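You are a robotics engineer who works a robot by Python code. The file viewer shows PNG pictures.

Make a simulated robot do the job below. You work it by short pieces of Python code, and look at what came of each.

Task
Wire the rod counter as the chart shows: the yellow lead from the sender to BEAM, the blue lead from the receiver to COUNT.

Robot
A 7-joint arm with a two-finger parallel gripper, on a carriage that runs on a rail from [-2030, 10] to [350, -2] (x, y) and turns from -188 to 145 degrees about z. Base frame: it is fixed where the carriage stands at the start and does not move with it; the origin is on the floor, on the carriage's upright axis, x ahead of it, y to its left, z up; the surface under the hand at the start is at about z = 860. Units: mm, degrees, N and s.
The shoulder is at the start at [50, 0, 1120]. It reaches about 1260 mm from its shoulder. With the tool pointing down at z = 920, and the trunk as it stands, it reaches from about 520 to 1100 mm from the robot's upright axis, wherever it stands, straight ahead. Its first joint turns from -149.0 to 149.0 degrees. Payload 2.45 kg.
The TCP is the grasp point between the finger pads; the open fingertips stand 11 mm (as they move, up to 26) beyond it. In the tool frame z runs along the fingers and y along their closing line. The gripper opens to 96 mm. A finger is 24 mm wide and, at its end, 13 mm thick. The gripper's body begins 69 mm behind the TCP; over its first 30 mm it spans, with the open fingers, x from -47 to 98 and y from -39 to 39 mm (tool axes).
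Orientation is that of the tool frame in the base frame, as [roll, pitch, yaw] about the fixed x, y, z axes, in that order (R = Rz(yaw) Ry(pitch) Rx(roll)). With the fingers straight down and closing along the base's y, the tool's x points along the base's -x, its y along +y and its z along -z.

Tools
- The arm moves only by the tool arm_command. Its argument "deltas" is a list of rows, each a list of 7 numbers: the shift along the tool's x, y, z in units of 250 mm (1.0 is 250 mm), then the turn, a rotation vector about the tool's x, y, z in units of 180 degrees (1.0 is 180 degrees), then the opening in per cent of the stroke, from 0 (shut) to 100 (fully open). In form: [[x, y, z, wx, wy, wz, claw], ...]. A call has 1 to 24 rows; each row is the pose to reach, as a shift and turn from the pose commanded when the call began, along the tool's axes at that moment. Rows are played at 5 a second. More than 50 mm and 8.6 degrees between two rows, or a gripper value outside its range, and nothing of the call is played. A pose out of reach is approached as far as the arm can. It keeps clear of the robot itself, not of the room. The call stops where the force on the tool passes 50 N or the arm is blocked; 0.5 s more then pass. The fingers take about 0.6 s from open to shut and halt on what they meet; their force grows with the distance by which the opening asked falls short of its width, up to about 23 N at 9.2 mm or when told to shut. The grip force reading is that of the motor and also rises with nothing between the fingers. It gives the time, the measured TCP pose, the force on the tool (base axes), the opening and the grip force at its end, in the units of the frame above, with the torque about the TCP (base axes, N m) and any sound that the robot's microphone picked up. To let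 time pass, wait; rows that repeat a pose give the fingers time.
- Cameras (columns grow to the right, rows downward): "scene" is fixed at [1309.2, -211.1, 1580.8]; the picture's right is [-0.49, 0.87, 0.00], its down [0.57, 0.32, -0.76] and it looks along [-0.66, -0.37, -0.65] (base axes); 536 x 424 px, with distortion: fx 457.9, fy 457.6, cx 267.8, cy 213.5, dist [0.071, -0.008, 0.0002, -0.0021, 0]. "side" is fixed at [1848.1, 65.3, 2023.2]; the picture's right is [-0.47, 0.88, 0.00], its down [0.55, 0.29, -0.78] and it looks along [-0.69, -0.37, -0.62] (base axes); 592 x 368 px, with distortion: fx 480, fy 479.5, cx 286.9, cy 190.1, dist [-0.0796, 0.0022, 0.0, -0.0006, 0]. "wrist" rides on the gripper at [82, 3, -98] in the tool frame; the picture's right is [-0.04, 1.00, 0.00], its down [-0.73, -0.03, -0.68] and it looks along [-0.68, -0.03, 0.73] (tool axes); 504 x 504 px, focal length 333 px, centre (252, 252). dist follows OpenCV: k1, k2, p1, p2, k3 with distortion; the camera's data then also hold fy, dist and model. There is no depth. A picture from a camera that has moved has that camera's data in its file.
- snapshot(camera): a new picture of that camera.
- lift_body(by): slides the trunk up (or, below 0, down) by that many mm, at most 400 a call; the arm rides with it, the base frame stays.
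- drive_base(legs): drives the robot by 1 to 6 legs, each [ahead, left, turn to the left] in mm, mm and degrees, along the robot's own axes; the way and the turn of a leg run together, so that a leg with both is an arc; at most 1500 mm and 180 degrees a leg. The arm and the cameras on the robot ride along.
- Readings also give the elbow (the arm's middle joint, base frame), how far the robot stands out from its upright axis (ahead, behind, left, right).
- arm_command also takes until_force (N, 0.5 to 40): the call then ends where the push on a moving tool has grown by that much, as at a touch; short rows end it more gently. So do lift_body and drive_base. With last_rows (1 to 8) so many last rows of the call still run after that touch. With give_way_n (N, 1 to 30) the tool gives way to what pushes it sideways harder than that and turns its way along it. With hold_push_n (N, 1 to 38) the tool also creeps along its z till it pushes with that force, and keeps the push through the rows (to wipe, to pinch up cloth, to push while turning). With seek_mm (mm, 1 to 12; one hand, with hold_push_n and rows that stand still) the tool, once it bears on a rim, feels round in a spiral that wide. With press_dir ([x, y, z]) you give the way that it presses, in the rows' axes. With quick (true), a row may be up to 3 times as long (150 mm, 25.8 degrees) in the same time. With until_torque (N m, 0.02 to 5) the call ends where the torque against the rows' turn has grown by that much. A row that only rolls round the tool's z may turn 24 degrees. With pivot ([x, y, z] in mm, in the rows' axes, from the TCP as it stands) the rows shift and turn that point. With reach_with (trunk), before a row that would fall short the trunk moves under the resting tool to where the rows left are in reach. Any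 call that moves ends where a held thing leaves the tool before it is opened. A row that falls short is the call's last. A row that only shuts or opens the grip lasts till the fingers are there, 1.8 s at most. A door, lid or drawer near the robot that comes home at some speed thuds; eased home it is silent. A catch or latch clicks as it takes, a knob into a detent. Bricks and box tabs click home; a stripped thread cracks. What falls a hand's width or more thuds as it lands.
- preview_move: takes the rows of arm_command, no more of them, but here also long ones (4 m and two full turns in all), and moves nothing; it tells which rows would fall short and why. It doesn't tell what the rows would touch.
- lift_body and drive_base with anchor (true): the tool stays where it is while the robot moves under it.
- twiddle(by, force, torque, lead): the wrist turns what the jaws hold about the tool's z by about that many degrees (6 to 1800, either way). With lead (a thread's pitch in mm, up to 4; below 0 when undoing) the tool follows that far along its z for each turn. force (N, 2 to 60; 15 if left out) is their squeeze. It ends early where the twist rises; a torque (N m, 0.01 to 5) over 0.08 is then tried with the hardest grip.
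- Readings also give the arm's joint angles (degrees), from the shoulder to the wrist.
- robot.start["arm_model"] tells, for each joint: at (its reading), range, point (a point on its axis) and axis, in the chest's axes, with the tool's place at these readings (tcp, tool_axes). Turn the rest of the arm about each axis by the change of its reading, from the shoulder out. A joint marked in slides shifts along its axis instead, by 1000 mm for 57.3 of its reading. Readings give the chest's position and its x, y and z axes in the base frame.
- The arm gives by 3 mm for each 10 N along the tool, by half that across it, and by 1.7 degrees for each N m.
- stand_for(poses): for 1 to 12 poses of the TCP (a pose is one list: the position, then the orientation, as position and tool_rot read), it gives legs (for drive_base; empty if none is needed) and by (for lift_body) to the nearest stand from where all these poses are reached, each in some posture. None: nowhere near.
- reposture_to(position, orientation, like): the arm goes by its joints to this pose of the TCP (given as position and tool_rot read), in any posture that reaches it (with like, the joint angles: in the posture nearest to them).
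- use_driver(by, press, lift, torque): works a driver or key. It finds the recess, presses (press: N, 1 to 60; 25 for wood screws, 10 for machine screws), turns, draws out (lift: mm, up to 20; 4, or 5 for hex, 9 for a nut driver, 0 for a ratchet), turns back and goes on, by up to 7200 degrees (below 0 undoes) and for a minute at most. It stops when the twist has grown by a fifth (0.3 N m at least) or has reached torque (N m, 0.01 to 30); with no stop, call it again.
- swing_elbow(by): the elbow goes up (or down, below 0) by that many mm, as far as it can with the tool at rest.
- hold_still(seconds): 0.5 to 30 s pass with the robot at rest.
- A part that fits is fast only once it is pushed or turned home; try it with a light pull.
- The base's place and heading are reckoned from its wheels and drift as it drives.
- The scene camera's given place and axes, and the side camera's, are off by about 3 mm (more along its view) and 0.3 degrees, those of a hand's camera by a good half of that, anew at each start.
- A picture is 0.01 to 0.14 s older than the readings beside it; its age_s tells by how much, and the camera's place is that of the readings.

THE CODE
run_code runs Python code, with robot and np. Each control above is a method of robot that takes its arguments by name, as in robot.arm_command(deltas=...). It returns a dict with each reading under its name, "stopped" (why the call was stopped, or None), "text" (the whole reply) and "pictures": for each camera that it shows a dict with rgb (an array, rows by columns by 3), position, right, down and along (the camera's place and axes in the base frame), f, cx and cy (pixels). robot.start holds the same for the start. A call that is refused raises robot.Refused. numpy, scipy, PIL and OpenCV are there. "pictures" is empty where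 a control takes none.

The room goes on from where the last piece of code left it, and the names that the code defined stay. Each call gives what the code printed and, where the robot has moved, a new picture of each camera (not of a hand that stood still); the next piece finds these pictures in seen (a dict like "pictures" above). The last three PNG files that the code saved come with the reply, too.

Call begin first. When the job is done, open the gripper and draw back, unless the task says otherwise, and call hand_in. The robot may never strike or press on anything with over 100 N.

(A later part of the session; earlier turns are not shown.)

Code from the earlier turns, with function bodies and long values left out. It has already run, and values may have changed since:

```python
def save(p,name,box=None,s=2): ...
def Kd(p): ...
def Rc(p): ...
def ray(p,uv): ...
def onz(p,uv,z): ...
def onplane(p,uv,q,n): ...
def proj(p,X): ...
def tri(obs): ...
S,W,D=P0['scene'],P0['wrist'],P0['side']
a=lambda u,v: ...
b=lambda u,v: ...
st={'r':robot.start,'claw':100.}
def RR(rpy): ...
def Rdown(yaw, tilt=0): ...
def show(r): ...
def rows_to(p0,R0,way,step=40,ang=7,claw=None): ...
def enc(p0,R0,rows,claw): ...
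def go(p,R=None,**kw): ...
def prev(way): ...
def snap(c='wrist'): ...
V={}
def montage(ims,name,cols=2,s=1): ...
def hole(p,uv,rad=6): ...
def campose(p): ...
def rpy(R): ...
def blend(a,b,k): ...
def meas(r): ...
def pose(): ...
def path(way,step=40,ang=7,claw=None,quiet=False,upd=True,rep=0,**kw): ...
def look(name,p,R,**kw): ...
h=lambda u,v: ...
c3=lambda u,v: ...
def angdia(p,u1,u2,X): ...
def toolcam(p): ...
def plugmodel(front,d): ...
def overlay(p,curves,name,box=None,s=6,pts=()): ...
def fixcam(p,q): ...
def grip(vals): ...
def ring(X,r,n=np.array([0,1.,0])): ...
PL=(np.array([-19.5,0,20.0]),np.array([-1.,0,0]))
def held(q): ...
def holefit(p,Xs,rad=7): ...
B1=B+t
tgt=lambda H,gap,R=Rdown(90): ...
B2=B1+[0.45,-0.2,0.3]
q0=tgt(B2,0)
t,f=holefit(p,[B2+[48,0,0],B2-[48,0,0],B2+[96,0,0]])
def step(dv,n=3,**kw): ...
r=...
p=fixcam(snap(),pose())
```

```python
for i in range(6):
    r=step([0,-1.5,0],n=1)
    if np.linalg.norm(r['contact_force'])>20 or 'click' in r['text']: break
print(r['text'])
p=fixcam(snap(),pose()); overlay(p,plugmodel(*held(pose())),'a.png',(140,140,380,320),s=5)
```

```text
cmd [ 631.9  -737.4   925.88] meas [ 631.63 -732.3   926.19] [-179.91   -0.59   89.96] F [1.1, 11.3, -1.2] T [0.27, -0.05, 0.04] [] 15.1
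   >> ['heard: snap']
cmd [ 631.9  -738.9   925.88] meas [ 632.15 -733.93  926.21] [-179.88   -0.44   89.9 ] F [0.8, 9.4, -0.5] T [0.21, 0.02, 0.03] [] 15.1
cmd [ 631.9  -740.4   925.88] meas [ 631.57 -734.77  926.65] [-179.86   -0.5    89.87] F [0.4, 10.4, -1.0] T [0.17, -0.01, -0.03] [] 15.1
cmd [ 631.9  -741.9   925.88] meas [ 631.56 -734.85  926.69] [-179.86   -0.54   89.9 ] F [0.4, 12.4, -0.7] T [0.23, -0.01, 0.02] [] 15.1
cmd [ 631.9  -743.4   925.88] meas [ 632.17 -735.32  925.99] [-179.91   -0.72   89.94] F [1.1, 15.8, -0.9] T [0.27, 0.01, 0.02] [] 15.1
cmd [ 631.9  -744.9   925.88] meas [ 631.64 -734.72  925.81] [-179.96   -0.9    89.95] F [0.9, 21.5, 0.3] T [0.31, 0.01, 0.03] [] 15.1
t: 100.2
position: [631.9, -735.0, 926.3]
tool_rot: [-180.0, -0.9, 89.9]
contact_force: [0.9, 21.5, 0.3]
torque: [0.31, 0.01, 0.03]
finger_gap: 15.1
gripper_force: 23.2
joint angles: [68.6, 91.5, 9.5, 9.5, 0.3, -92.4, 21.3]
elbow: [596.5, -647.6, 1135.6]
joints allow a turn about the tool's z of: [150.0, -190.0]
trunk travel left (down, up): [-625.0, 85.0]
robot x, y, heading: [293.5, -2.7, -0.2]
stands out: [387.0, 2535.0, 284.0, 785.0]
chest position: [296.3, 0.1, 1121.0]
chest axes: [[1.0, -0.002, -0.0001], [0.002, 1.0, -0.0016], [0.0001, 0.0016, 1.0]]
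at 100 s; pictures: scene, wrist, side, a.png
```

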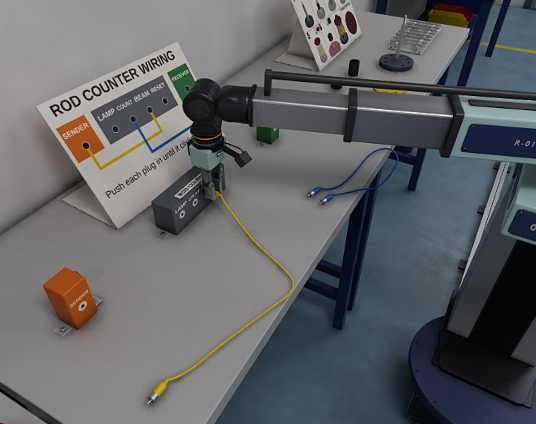

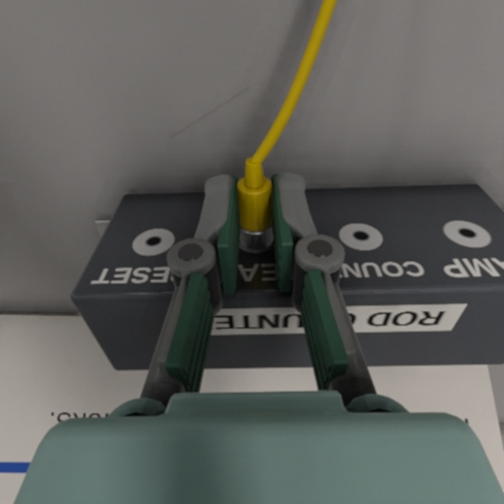

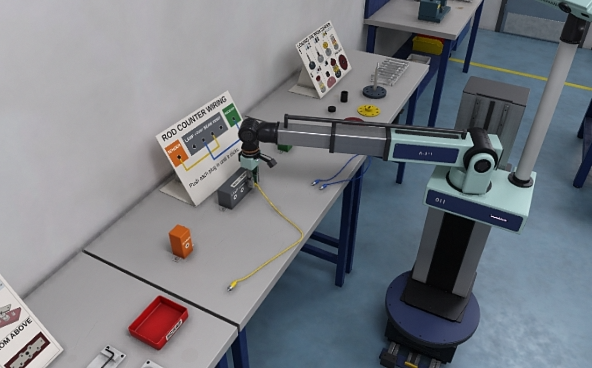

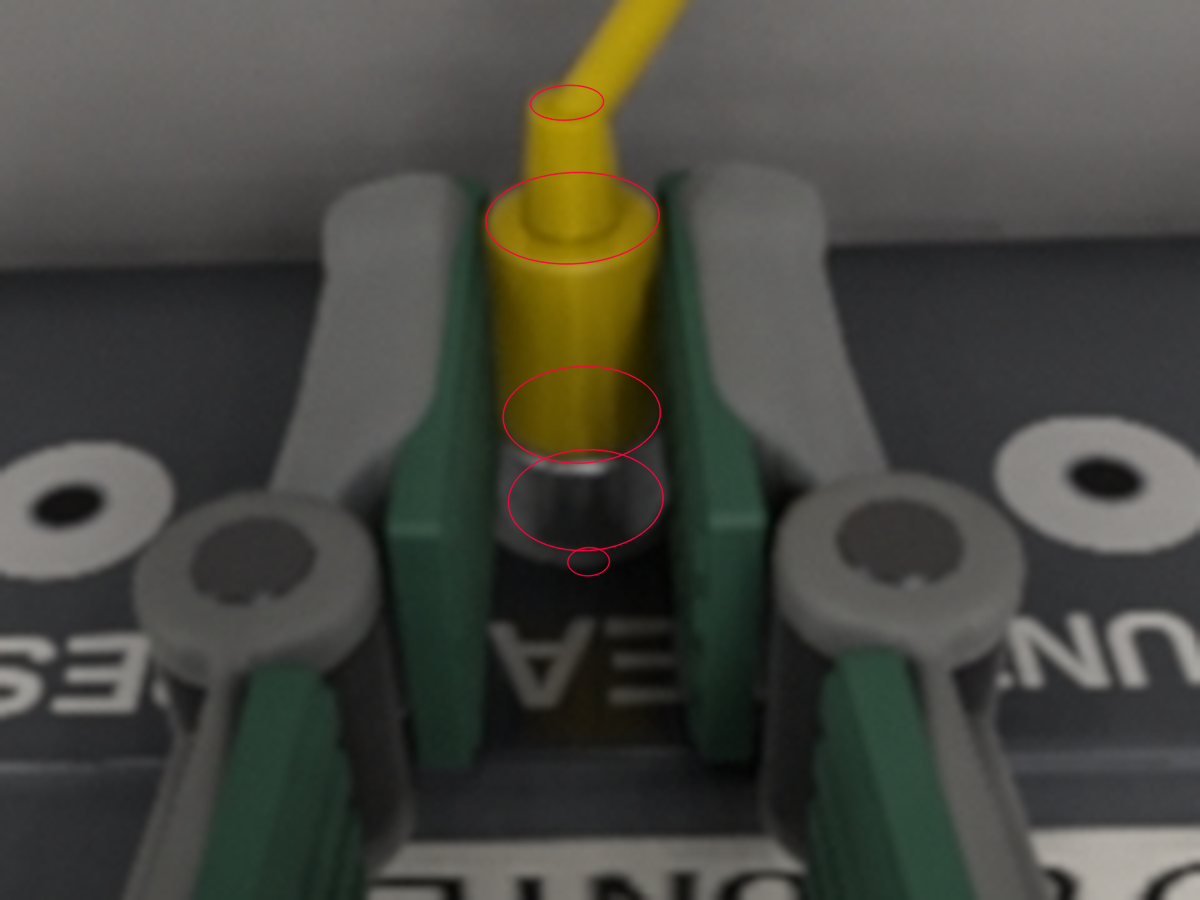

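```python
r=step([0,6,0],n=2)
for i in range(5):
    r=step([0,1.2,0],n=2)
    if r['mean force'][1]<-1.8: break
fy=r['mean force'][1]
if fy<-1: r=step([0,-1,0],n=1)
grip([12,20,30,30])
q=pose(); go(q[0]+[0,3,50],q[1],step=12)
p=look('o1',(632,-690,985),Rdown(90))
save(p,'a.png',(150,100,370,300),5)
```

```text
cmd [ 631.9  -738.9   925.88] meas [ 631.98 -735.63  925.92] [-179.98   -0.28   90.06] F [2.4, 7.1, -0.9] T [0.14, -0.06, 0.05] ['mean force: [2.5, 8.98, -0.41]'] 15.1
cmd [ 631.9  -737.7   925.88] meas [ 632.39 -734.76  925.77] [179.97  -0.07  89.94] F [1.1, 3.9, -0.4] T [0.07, -0.04, 0.03] ['mean force: [1.66, 4.28, -0.14]'] 15.1
cmd [ 631.9  -736.5   925.88] meas [ 632.35 -734.83  926.07] [179.95   0.02  89.96] F [3.0, 1.0, 0.2] T [0.07, -0.05, 0.0] ['mean force: [2.83, 2.19, -0.41]'] 15.1
cmd [ 631.9  -735.3   925.88] meas [ 631.98 -734.14  925.16] [-179.95    0.23   89.98] F [1.9, -1.4, -0.2] T [-0.01, -0.03, 0.02] ['mean force: [1.85, -0.69, -0.16]'] 15.1
cmd [ 631.9  -734.1   925.88] meas [ 632.09 -734.7   925.  ] [179.99   0.38  89.92] F [1.0, -5.2, 0.3] T [-0.11, -0.07, 0.03] ['mean force: [1.64, -4.37, 0.24]'] 15.1
cmd [ 631.9  -735.1   925.88] meas [ 632.07 -734.71  925.02] [180.     0.36  89.92] F [1.1, -1.7, -0.9] T [-0.07, -0.02, 0.02] [] 15.1
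grip 28.6 0.1 [-0.7, 0.0, 0.1] [0.01, 0.0, -0.01] None []
t 107.5 meas [ 632.6  -732.33  974.96] [-179.89    0.21   89.88] err [ 0.71 -0.23 -0.92] F [-0.5, 0.1, 0.4] T [0.02, -0.01, 0.03] gap 28.6 0.0 stop None
t 108.4 meas [ 632.47 -689.52  982.75] [-179.84    0.2    89.89] err [ 0.47  0.48 -2.25] F [-0.1, -1.0, 0.6] T [0.01, 0.03, -0.01] gap 28.6 0.0 stop None
at 108 s; pictures: scene, wrist, side, a.png
```

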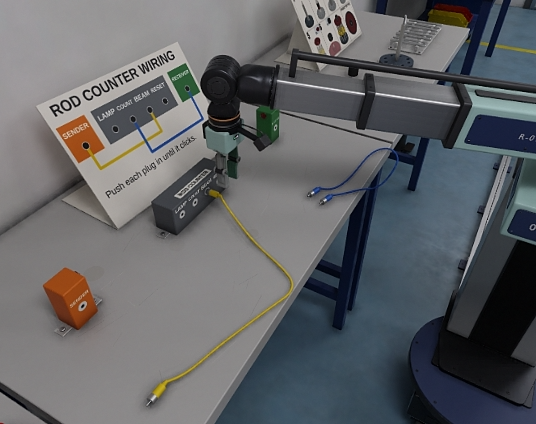

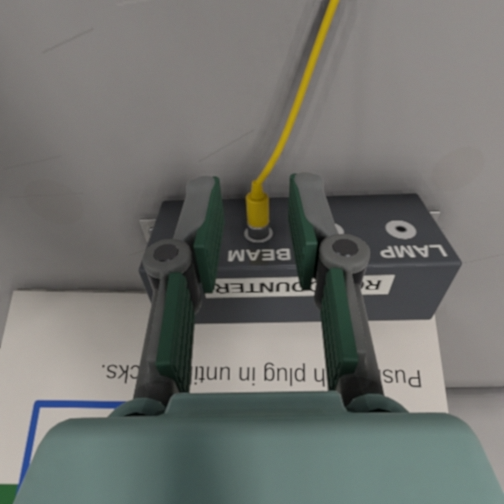

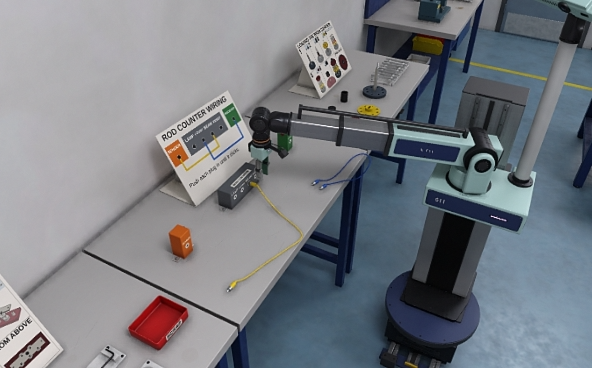

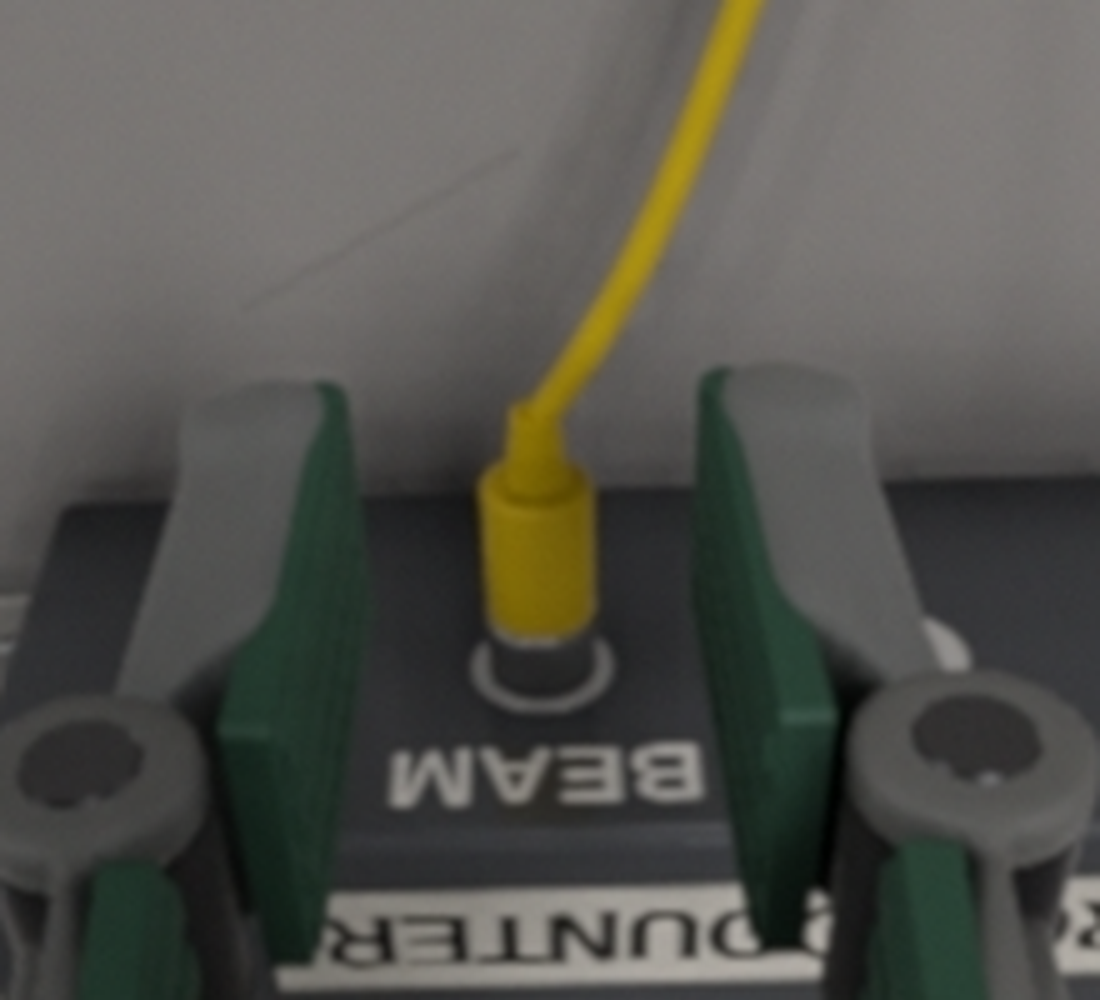

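```python
s=snap('scene'); save(s,'b.png',(125,365,205,420),10)
A=onz(s,(148,405),867.3); Bq=onz(s,(163.5,385),867.3); print(A,Bq)
off=np.array([1030.5,-549.5,867.3])-onz(S,b(177,1174),867.3); print(off)
A+=off;Bq+=off
d=(A-Bq)/np.linalg.norm(A-Bq); hd=np.degrees(np.arctan2(d[1],d[0])); print(hd)
M=(A+Bq)/2
go((800,-620,1000),Rdown(90),quiet=True)
Rv=Rdown(hd+90)
p=look('y6',np.r_[(M-Rv[:,0]*15)[:2],930],Rv,claw=100)
save(p,'a.png')
```

```text
[1087.91 -553.18  867.3 ] [1050.12 -553.37  867.3 ]
[5.25 2.59 0.  ]
0.27953700486835203
t 112.3 meas [1075.3  -566.15  930.42] [179.92  -0.24  90.33] err [ 0.95 -0.47  0.42] F [0.0, -0.7, 0.6] T [-0.01, -0.01, 0.03] gap 95.4 0.1 stop None
at 112 s; pictures: scene, wrist, side, b.png, a.png
```

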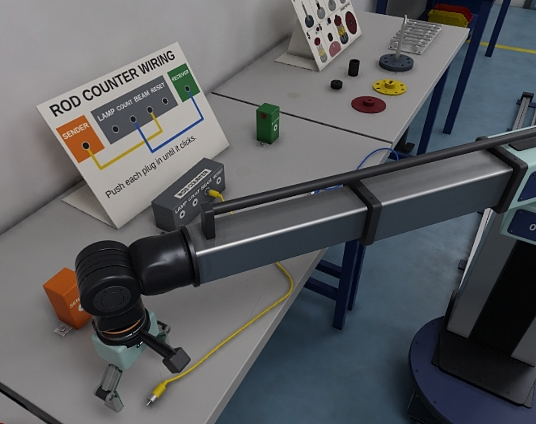

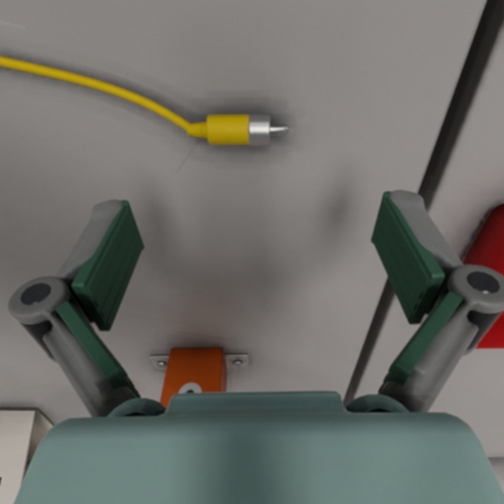

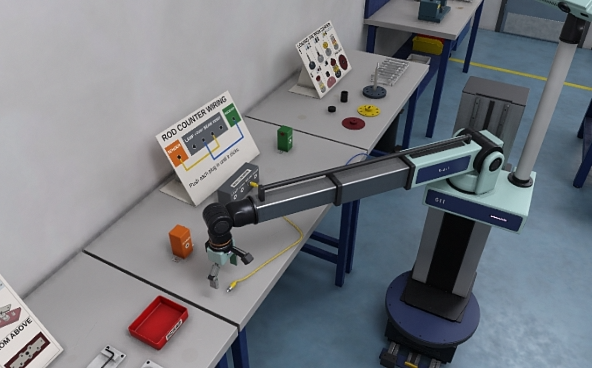

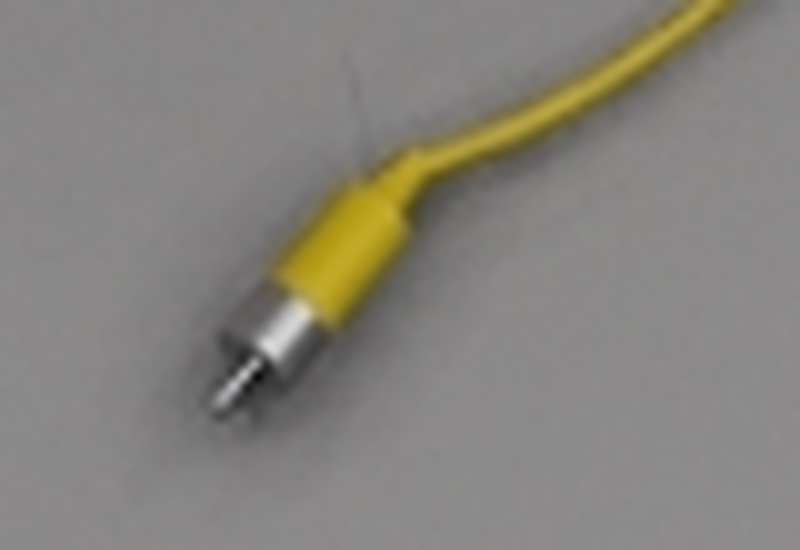

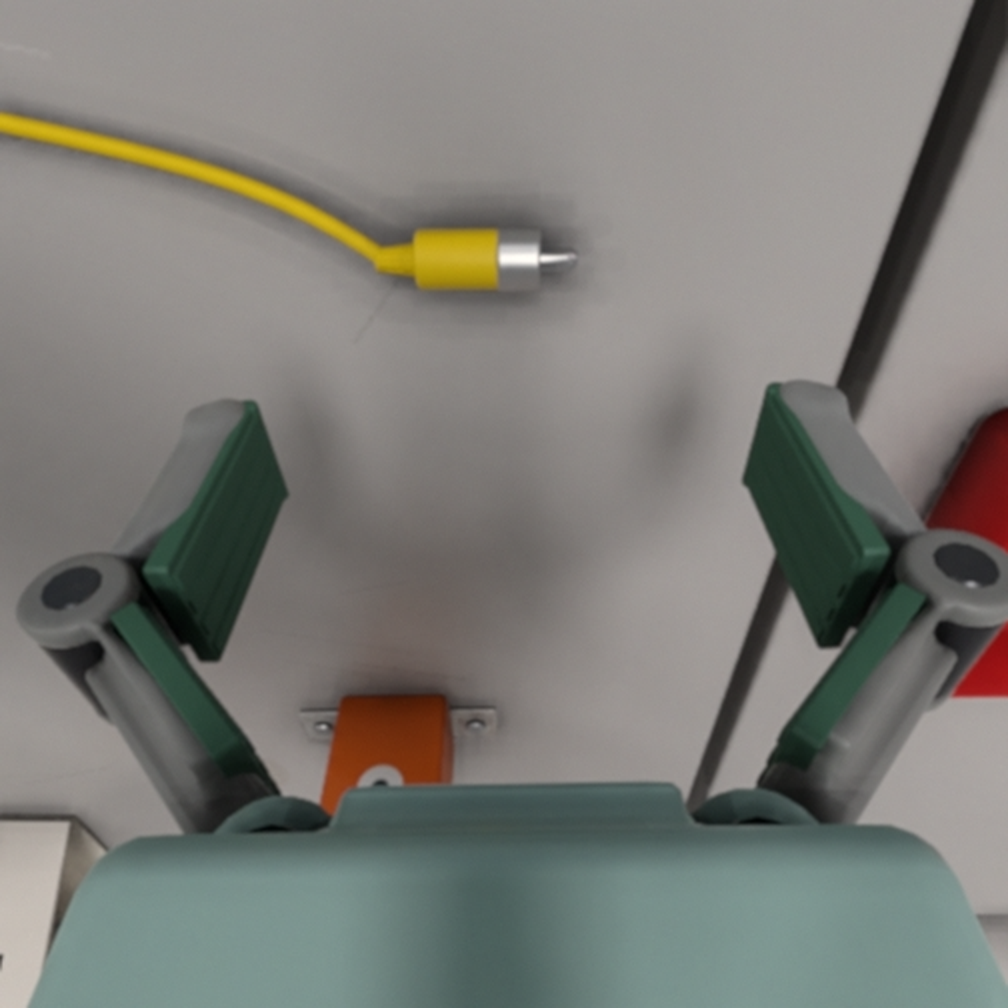

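```python
def plugpose(p,col,rear,z=867.4):
    F=onz(p,col,z); Rr=onz(p,rear,z); d=(F-Rr); L=np.linalg.norm(d); d/=L
    print('front',F,'len',L,'heading',np.degrees(np.arctan2(d[1],d[0]))); return (F+Rr)/2+15*d,d
F,d=plugpose(V['y6'],h(541,259),h(415,260))
def yawof(d): return (np.degrees(np.arctan2(-d[1],-d[0])))%360
G=F-19*d; R=Rdown(yawof(d))
go((G[0],G[1],930),R,claw=32)
p=look('g5',(G[0],G[1],903),R)
overlay(p,plugmodel(F,d),'a.png',(170,100,350,280),s=5)
```

```text
front [1082.57 -551.26  867.4 ] len 30.857231322699164 heading -1.578790136820385
t 115.4 meas [1062.72 -550.41  931.03] [179.77  -0.05 178.49] err [-0.43  0.31  1.03] F [-0.3, 0.6, -0.3] T [-0.02, -0.01, 0.01] gap 31.1 0.2 stop None
t 116.3 meas [1062.64 -551.29  902.47] [179.79  -0.12 178.46] err [-0.51 -0.57 -0.53] F [-0.9, 0.3, -1.0] T [0.0, -0.01, 0.02] gap 31.1 0.1 stop None
at 116 s; pictures: scene, wrist, side, a.png
```

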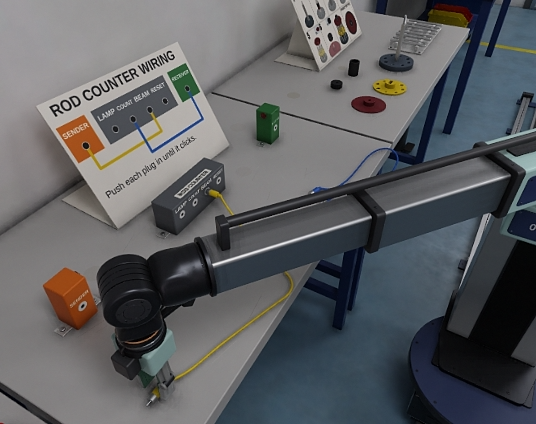

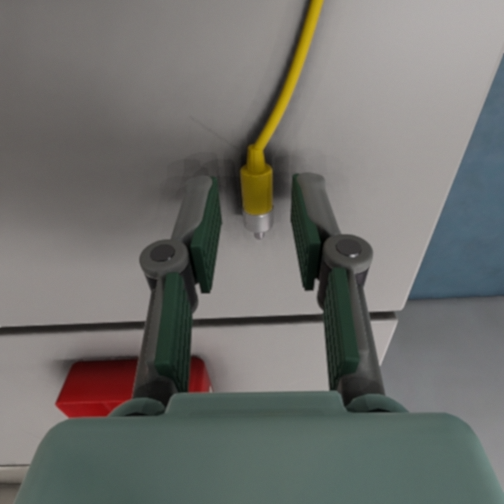

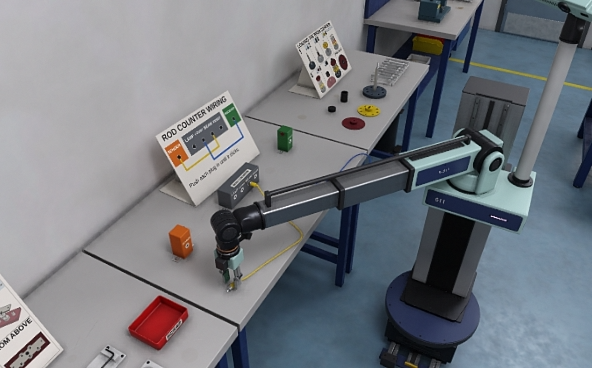

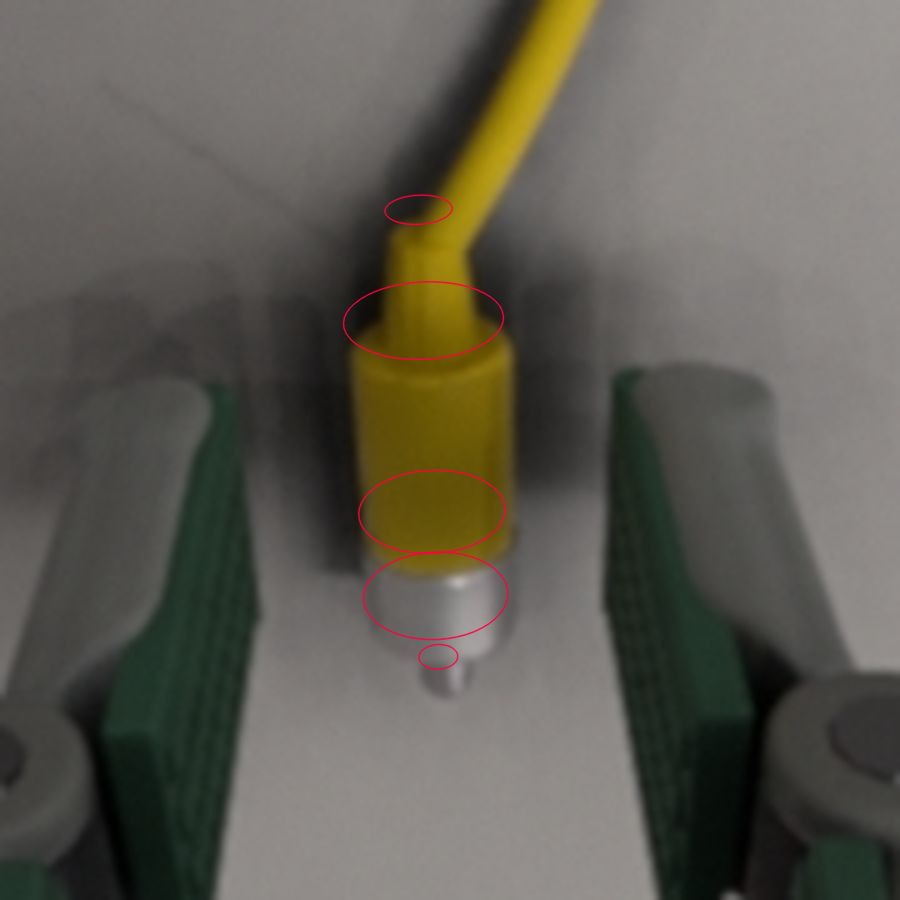

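```python
c5=lambda u,v:(170+u/5-.5,100+v/5-.5)
T1=tri([(V['y6'],h(577,258)),(V['g5'],c5(445,683))]); T2=tri([(V['y6'],h(415,260)),(V['g5'],c5(432,347))]); T3=tri([(V['y6'],h(377,260)),(V['g5'],c5(426,236))])
print(T1,T2,T3); dd=T1[0]-T2[0]; print(np.linalg.norm(dd),np.degrees(np.arcsin(dd[2]/np.linalg.norm(dd))))
save(V['y6'],'a.png',(170,95,310,165),9)
sd=snap('side'); save(sd,'b.png',(205,255,265,305),14)
sc=snap('scene'); save(sc,'c.png',(125,360,205,420),11)
```

```text
(array([1091.3 , -550.6 ,  869.97]), [array([0.3, 0.7]), array([ 0.5, -0.4])]) (array([1052.52, -549.32,  871.19]), [array([0.5, 0.9]), array([ 0.9, -0.7])]) (array([1043.12, -549.33,  869.98]), [array([0.4, 0.6]), array([ 0.6, -0.5])])
38.81139413918108 -1.792589603649309
at 116 s; pictures: a.png, b.png, c.png
```

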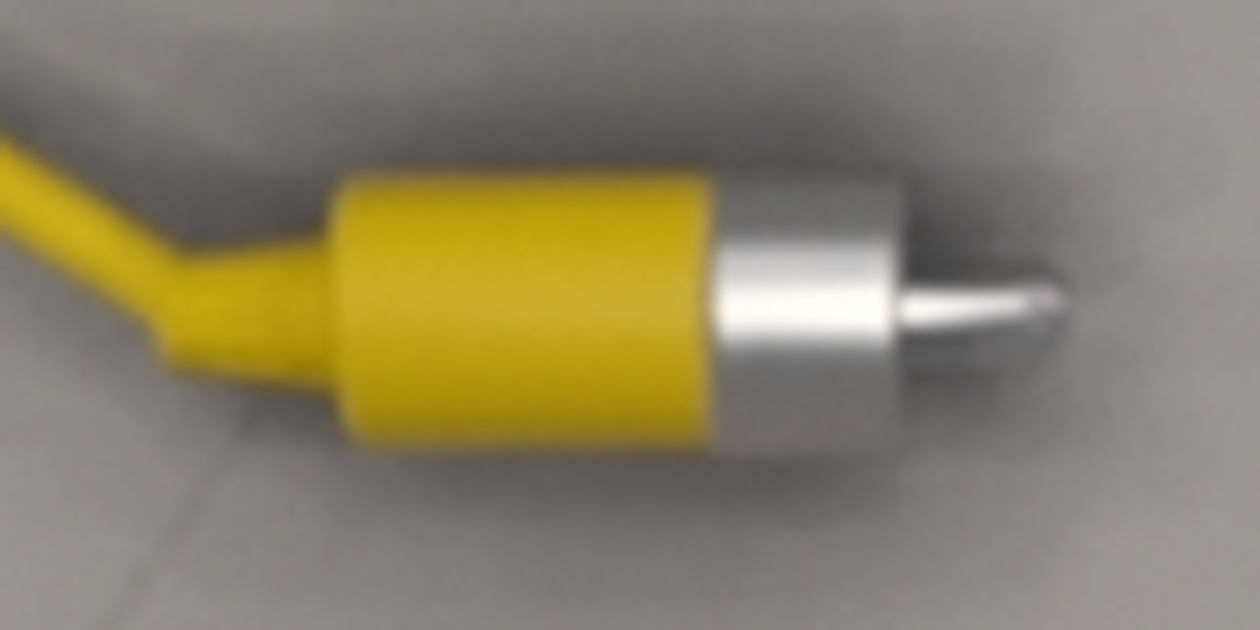

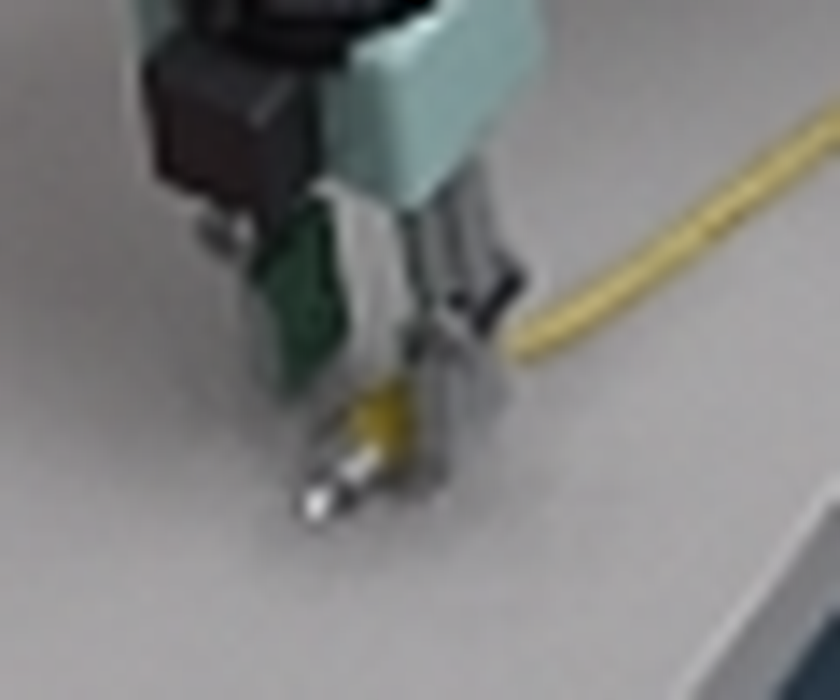

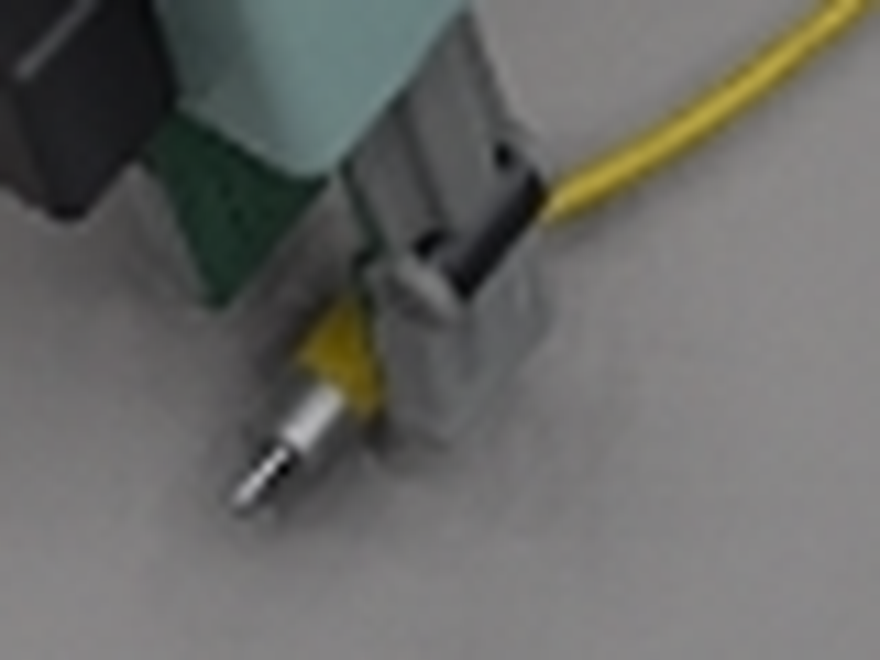

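```python
go((G[0],G[1],935),R,quiet=True)
prev([((1070,-520,915),Rdown(90,30))])
go((1070,-530,935),Rdown(90,0),quiet=True,claw=100)
p=look('y7',(1070,-520,905),Rdown(90,30))
uv=proj(p,F-15*d); print(uv)
overlay(p,plugmodel(F,d),'a.png',(uv[0]-70,uv[1]-40,uv[0]+70,uv[1]+40),s=9)
```

```text
every row is in reach
t 121.9 meas [1069.72 -519.02  906.44] [-179.98   30.12   90.25] err [-0.28  0.98  1.44] F [0.1, 0.1, 0.3] T [0.01, -0.01, 0.0] gap 95.4 0.1 stop None
[249.94 185.33]
at 122 s; pictures: scene, wrist, side, a.png
```

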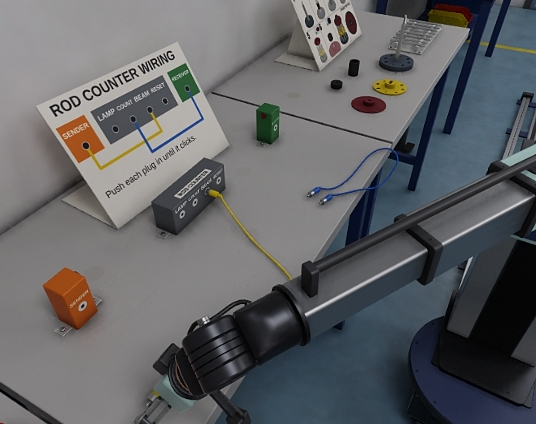

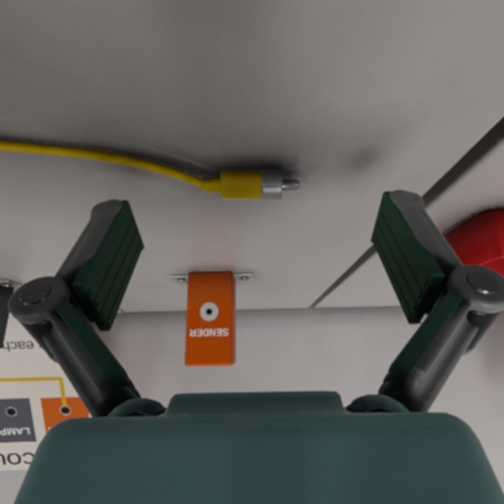

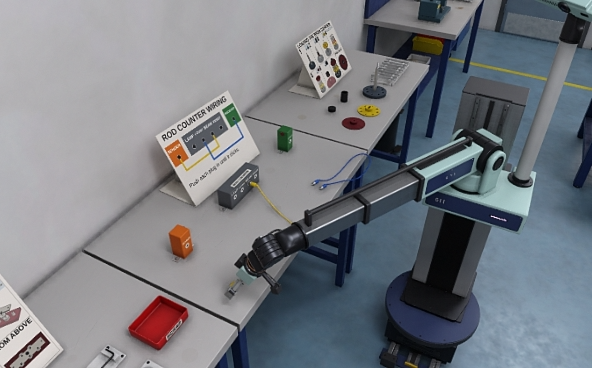

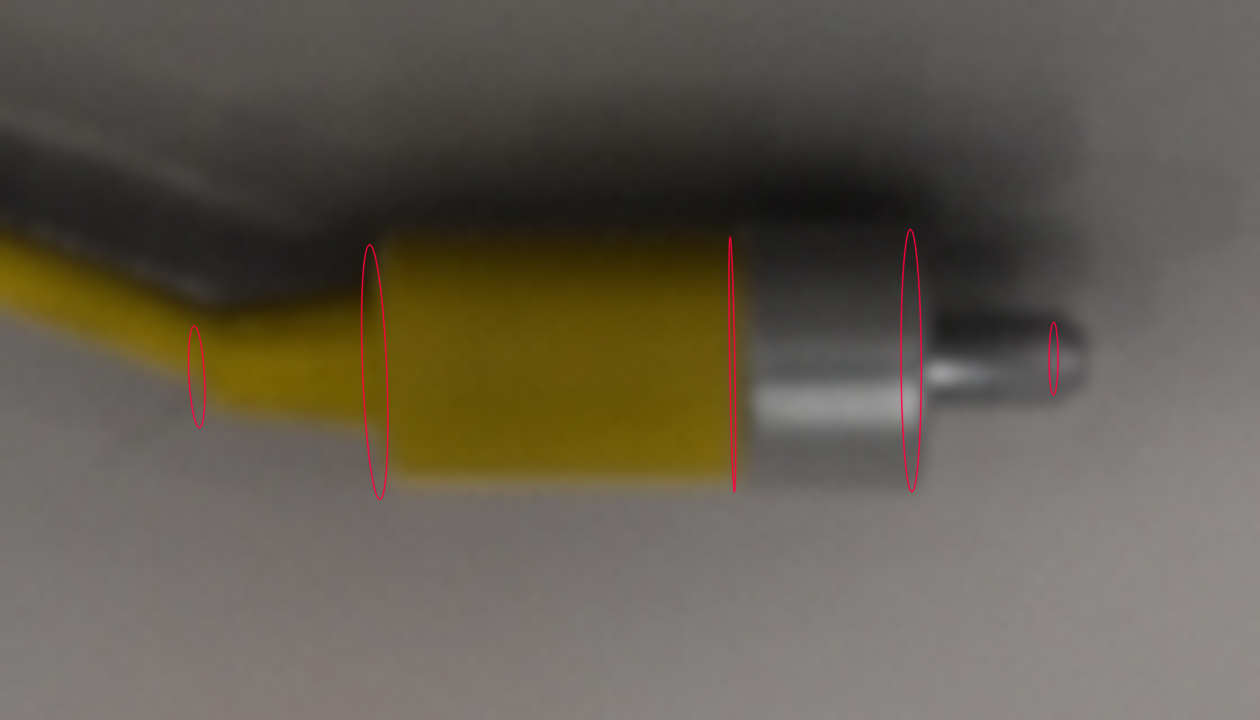

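```python
go((1070,-525,940),Rdown(90,0),quiet=True)
F2=F+[0.8,0,0]; d=np.array([1,-0.015,0]); d/=np.linalg.norm(d); G=F2-19*d; R=Rdown(yawof(d))
go((G[0],G[1],930),R,claw=32)
p=look('g6',(G[0],G[1],903),R,step=10)
overlay(p,plugmodel(F2,d),'a.png',(170,100,350,280),s=5)
```

```text
t 126.7 meas [1063.51 -550.4   930.72] [-179.91    0.26  179.03] err [-0.43  0.56  0.72] F [0.6, 0.3, 0.7] T [-0.05, -0.02, -0.03] gap 31.1 0.0 stop None
t 127.9 meas [1063.53 -550.79  903.13] [-179.92    0.19  179.05] err [-0.42  0.17  0.13] F [0.6, 0.6, 0.1] T [0.03, -0.01, -0.01] gap 31.1 0.0 stop None
at 128 s; pictures: scene, wrist, side, a.png
```

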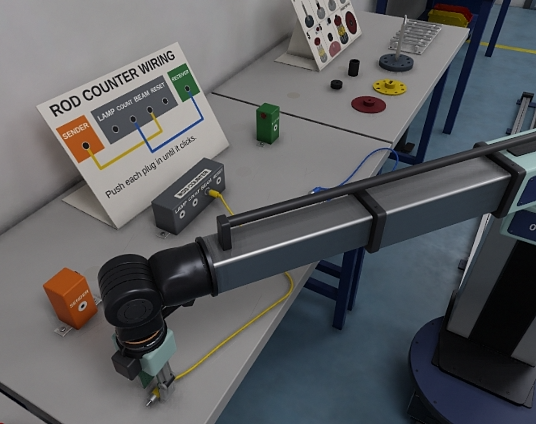

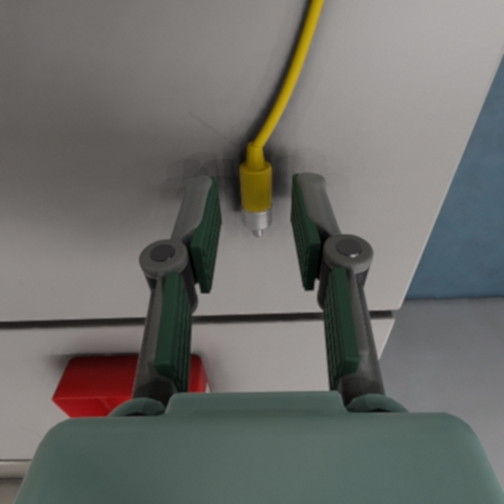

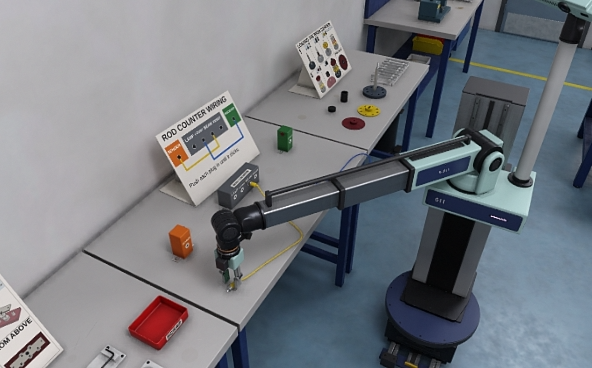

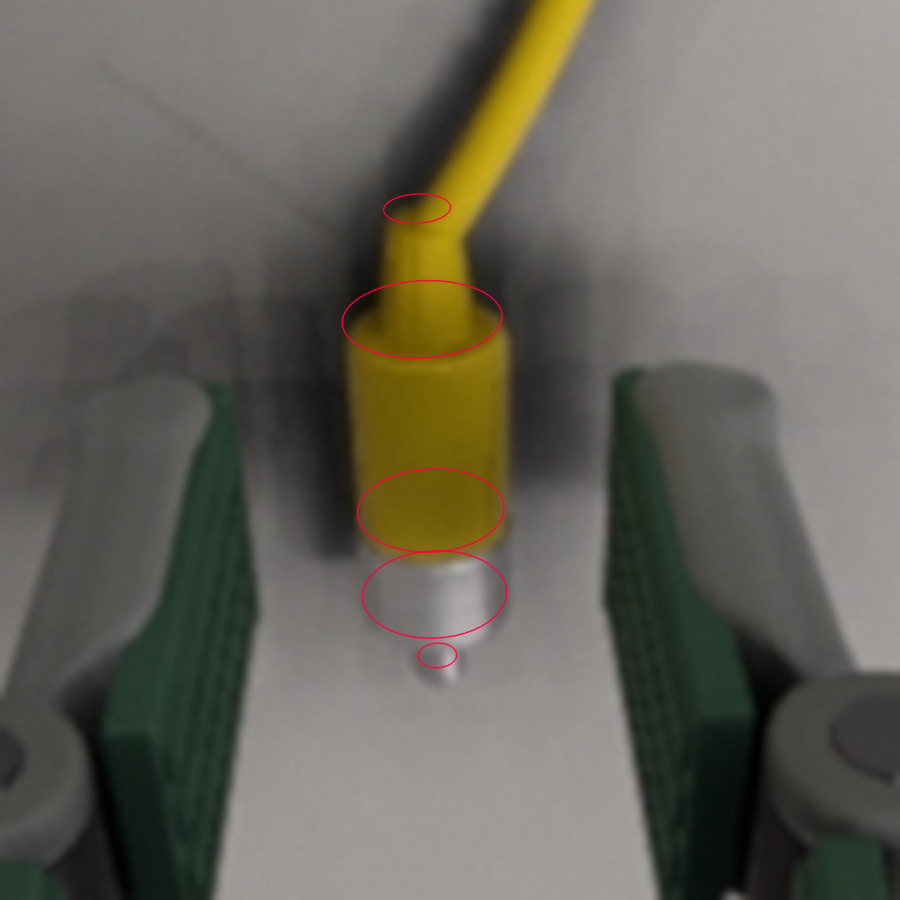

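```python
G2=G+d*1.2+R[:,1]*.4
go((G2[0],G2[1],887.5),R,step=4,until_force=4,rep=1,upd=False)
grip([25,19,14,8,0,0])
V['g7']=fixcam(snap(),pose()); q=pose()
go(q[0]+[0,0,40],None,step=10,rep=1)
V['g8']=fixcam(snap(),pose())
a1=overlay(toolcam(V['g7']),plugmodel(*PL),'a.png',(200,140,310,270),s=6)
a2=overlay(toolcam(V['g8']),plugmodel(*PL),'a.png',(200,140,310,270),s=6)
montage([a1,a2],'a.png')
```

```text
t 129.3 meas [1063.3  -549.46  887.42] [-179.96    0.15  179.03] err [-1.85  1.12 -0.08] F [-1.0, 0.0, 0.2] T [-0.02, 0.02, 0.01] gap 31.1 0.1 stop None
grip 14.9 22.8 [0.5, 0.2, -1.0] [-0.04, 0.01, 0.0] None []
t 132.8 meas [1063.85 -549.83  927.61] [-179.91    0.18  179.03] err [-1.3   0.75  0.11] F [-0.5, 0.2, -0.4] T [-0.02, -0.02, -0.01] gap 0.0 1.8 stop None
at 133 s; pictures: scene, wrist, side, a.png
```

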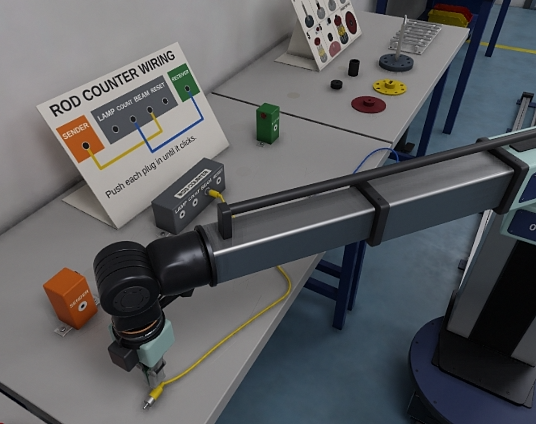

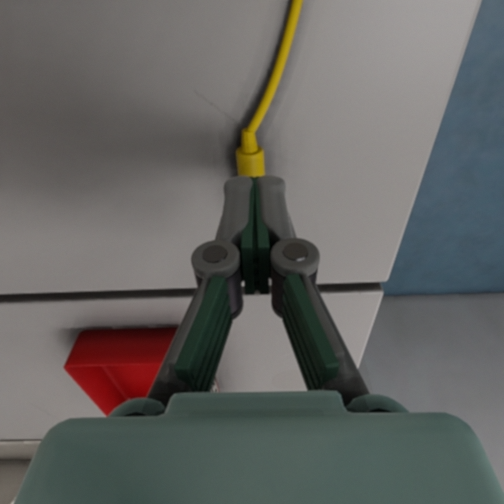

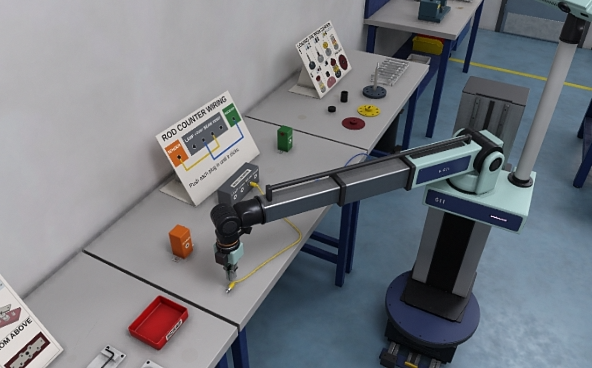

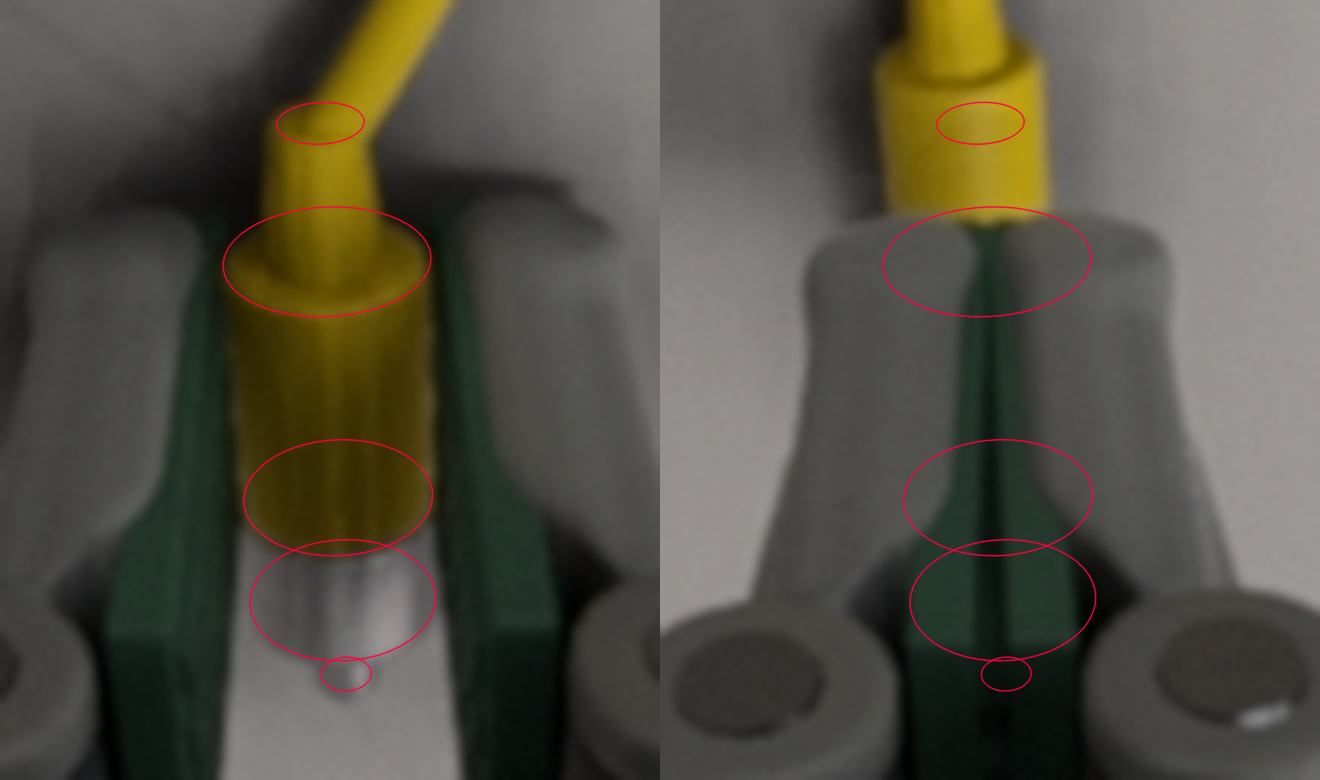

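```python
print(st['r']['text'])
grip([32,32])
p=look('g9',(G2[0],G2[1],903),R,step=10)
overlay(p,plugmodel(F2+d*1.2+R[:,1]*.4,d),'a.png',(170,100,350,280),s=5)
a1=overlay(toolcam(V['g3']),plugmodel(*PL),'b.png',(200,140,310,270),s=6)
a2=overlay(toolcam(V['g7']),plugmodel(*PL),'b.png',(200,140,310,270),s=6)
montage([np.clip(a1*1.6,0,255).astype(np.uint8),np.clip(a2*1.6,0,255).astype(np.uint8)],'b.png')
```

```text
t: 132.8
position: [1064.0, -550.1, 927.7]
tool_rot: [-179.9, 0.2, 179.0]
contact_force: [-0.5, 0.2, -0.4]
torque: [-0.02, -0.02, -0.01]
finger_gap: 0.0
gripper_force: 1.8
joint angles: [37.2, 91.6, 12.7, 12.7, 0.0, -91.3, -36.3]
elbow: [982.6, -489.9, 1142.0]
joints allow a turn about the tool's z of: [200.0, -130.0]
trunk travel left (down, up): [-625.0, 85.0]
robot x, y, heading: [293.5, -2.7, -0.2]
stands out: [822.0, 2535.0, 282.0, 598.0]
chest position: [293.8, -0.3, 1120.9]
chest axes: [[1.0, -0.0023, 0.0], [0.0023, 1.0, 0.0], [0.0, 0.0, 1.0]]
grip 30.9 0.0 [0.0, 0.9, -0.2] [0.01, 0.03, 0.0] None []
t 134.9 meas [1064.07 -551.68  902.88] [-179.91    0.19  179.03] err [-1.08 -1.1  -0.12] F [-0.5, 0.1, 0.1] T [0.01, -0.02, 0.0] gap 30.9 0.0 stop None
at 135 s; pictures: scene, wrist, side, a.png, b.png
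```

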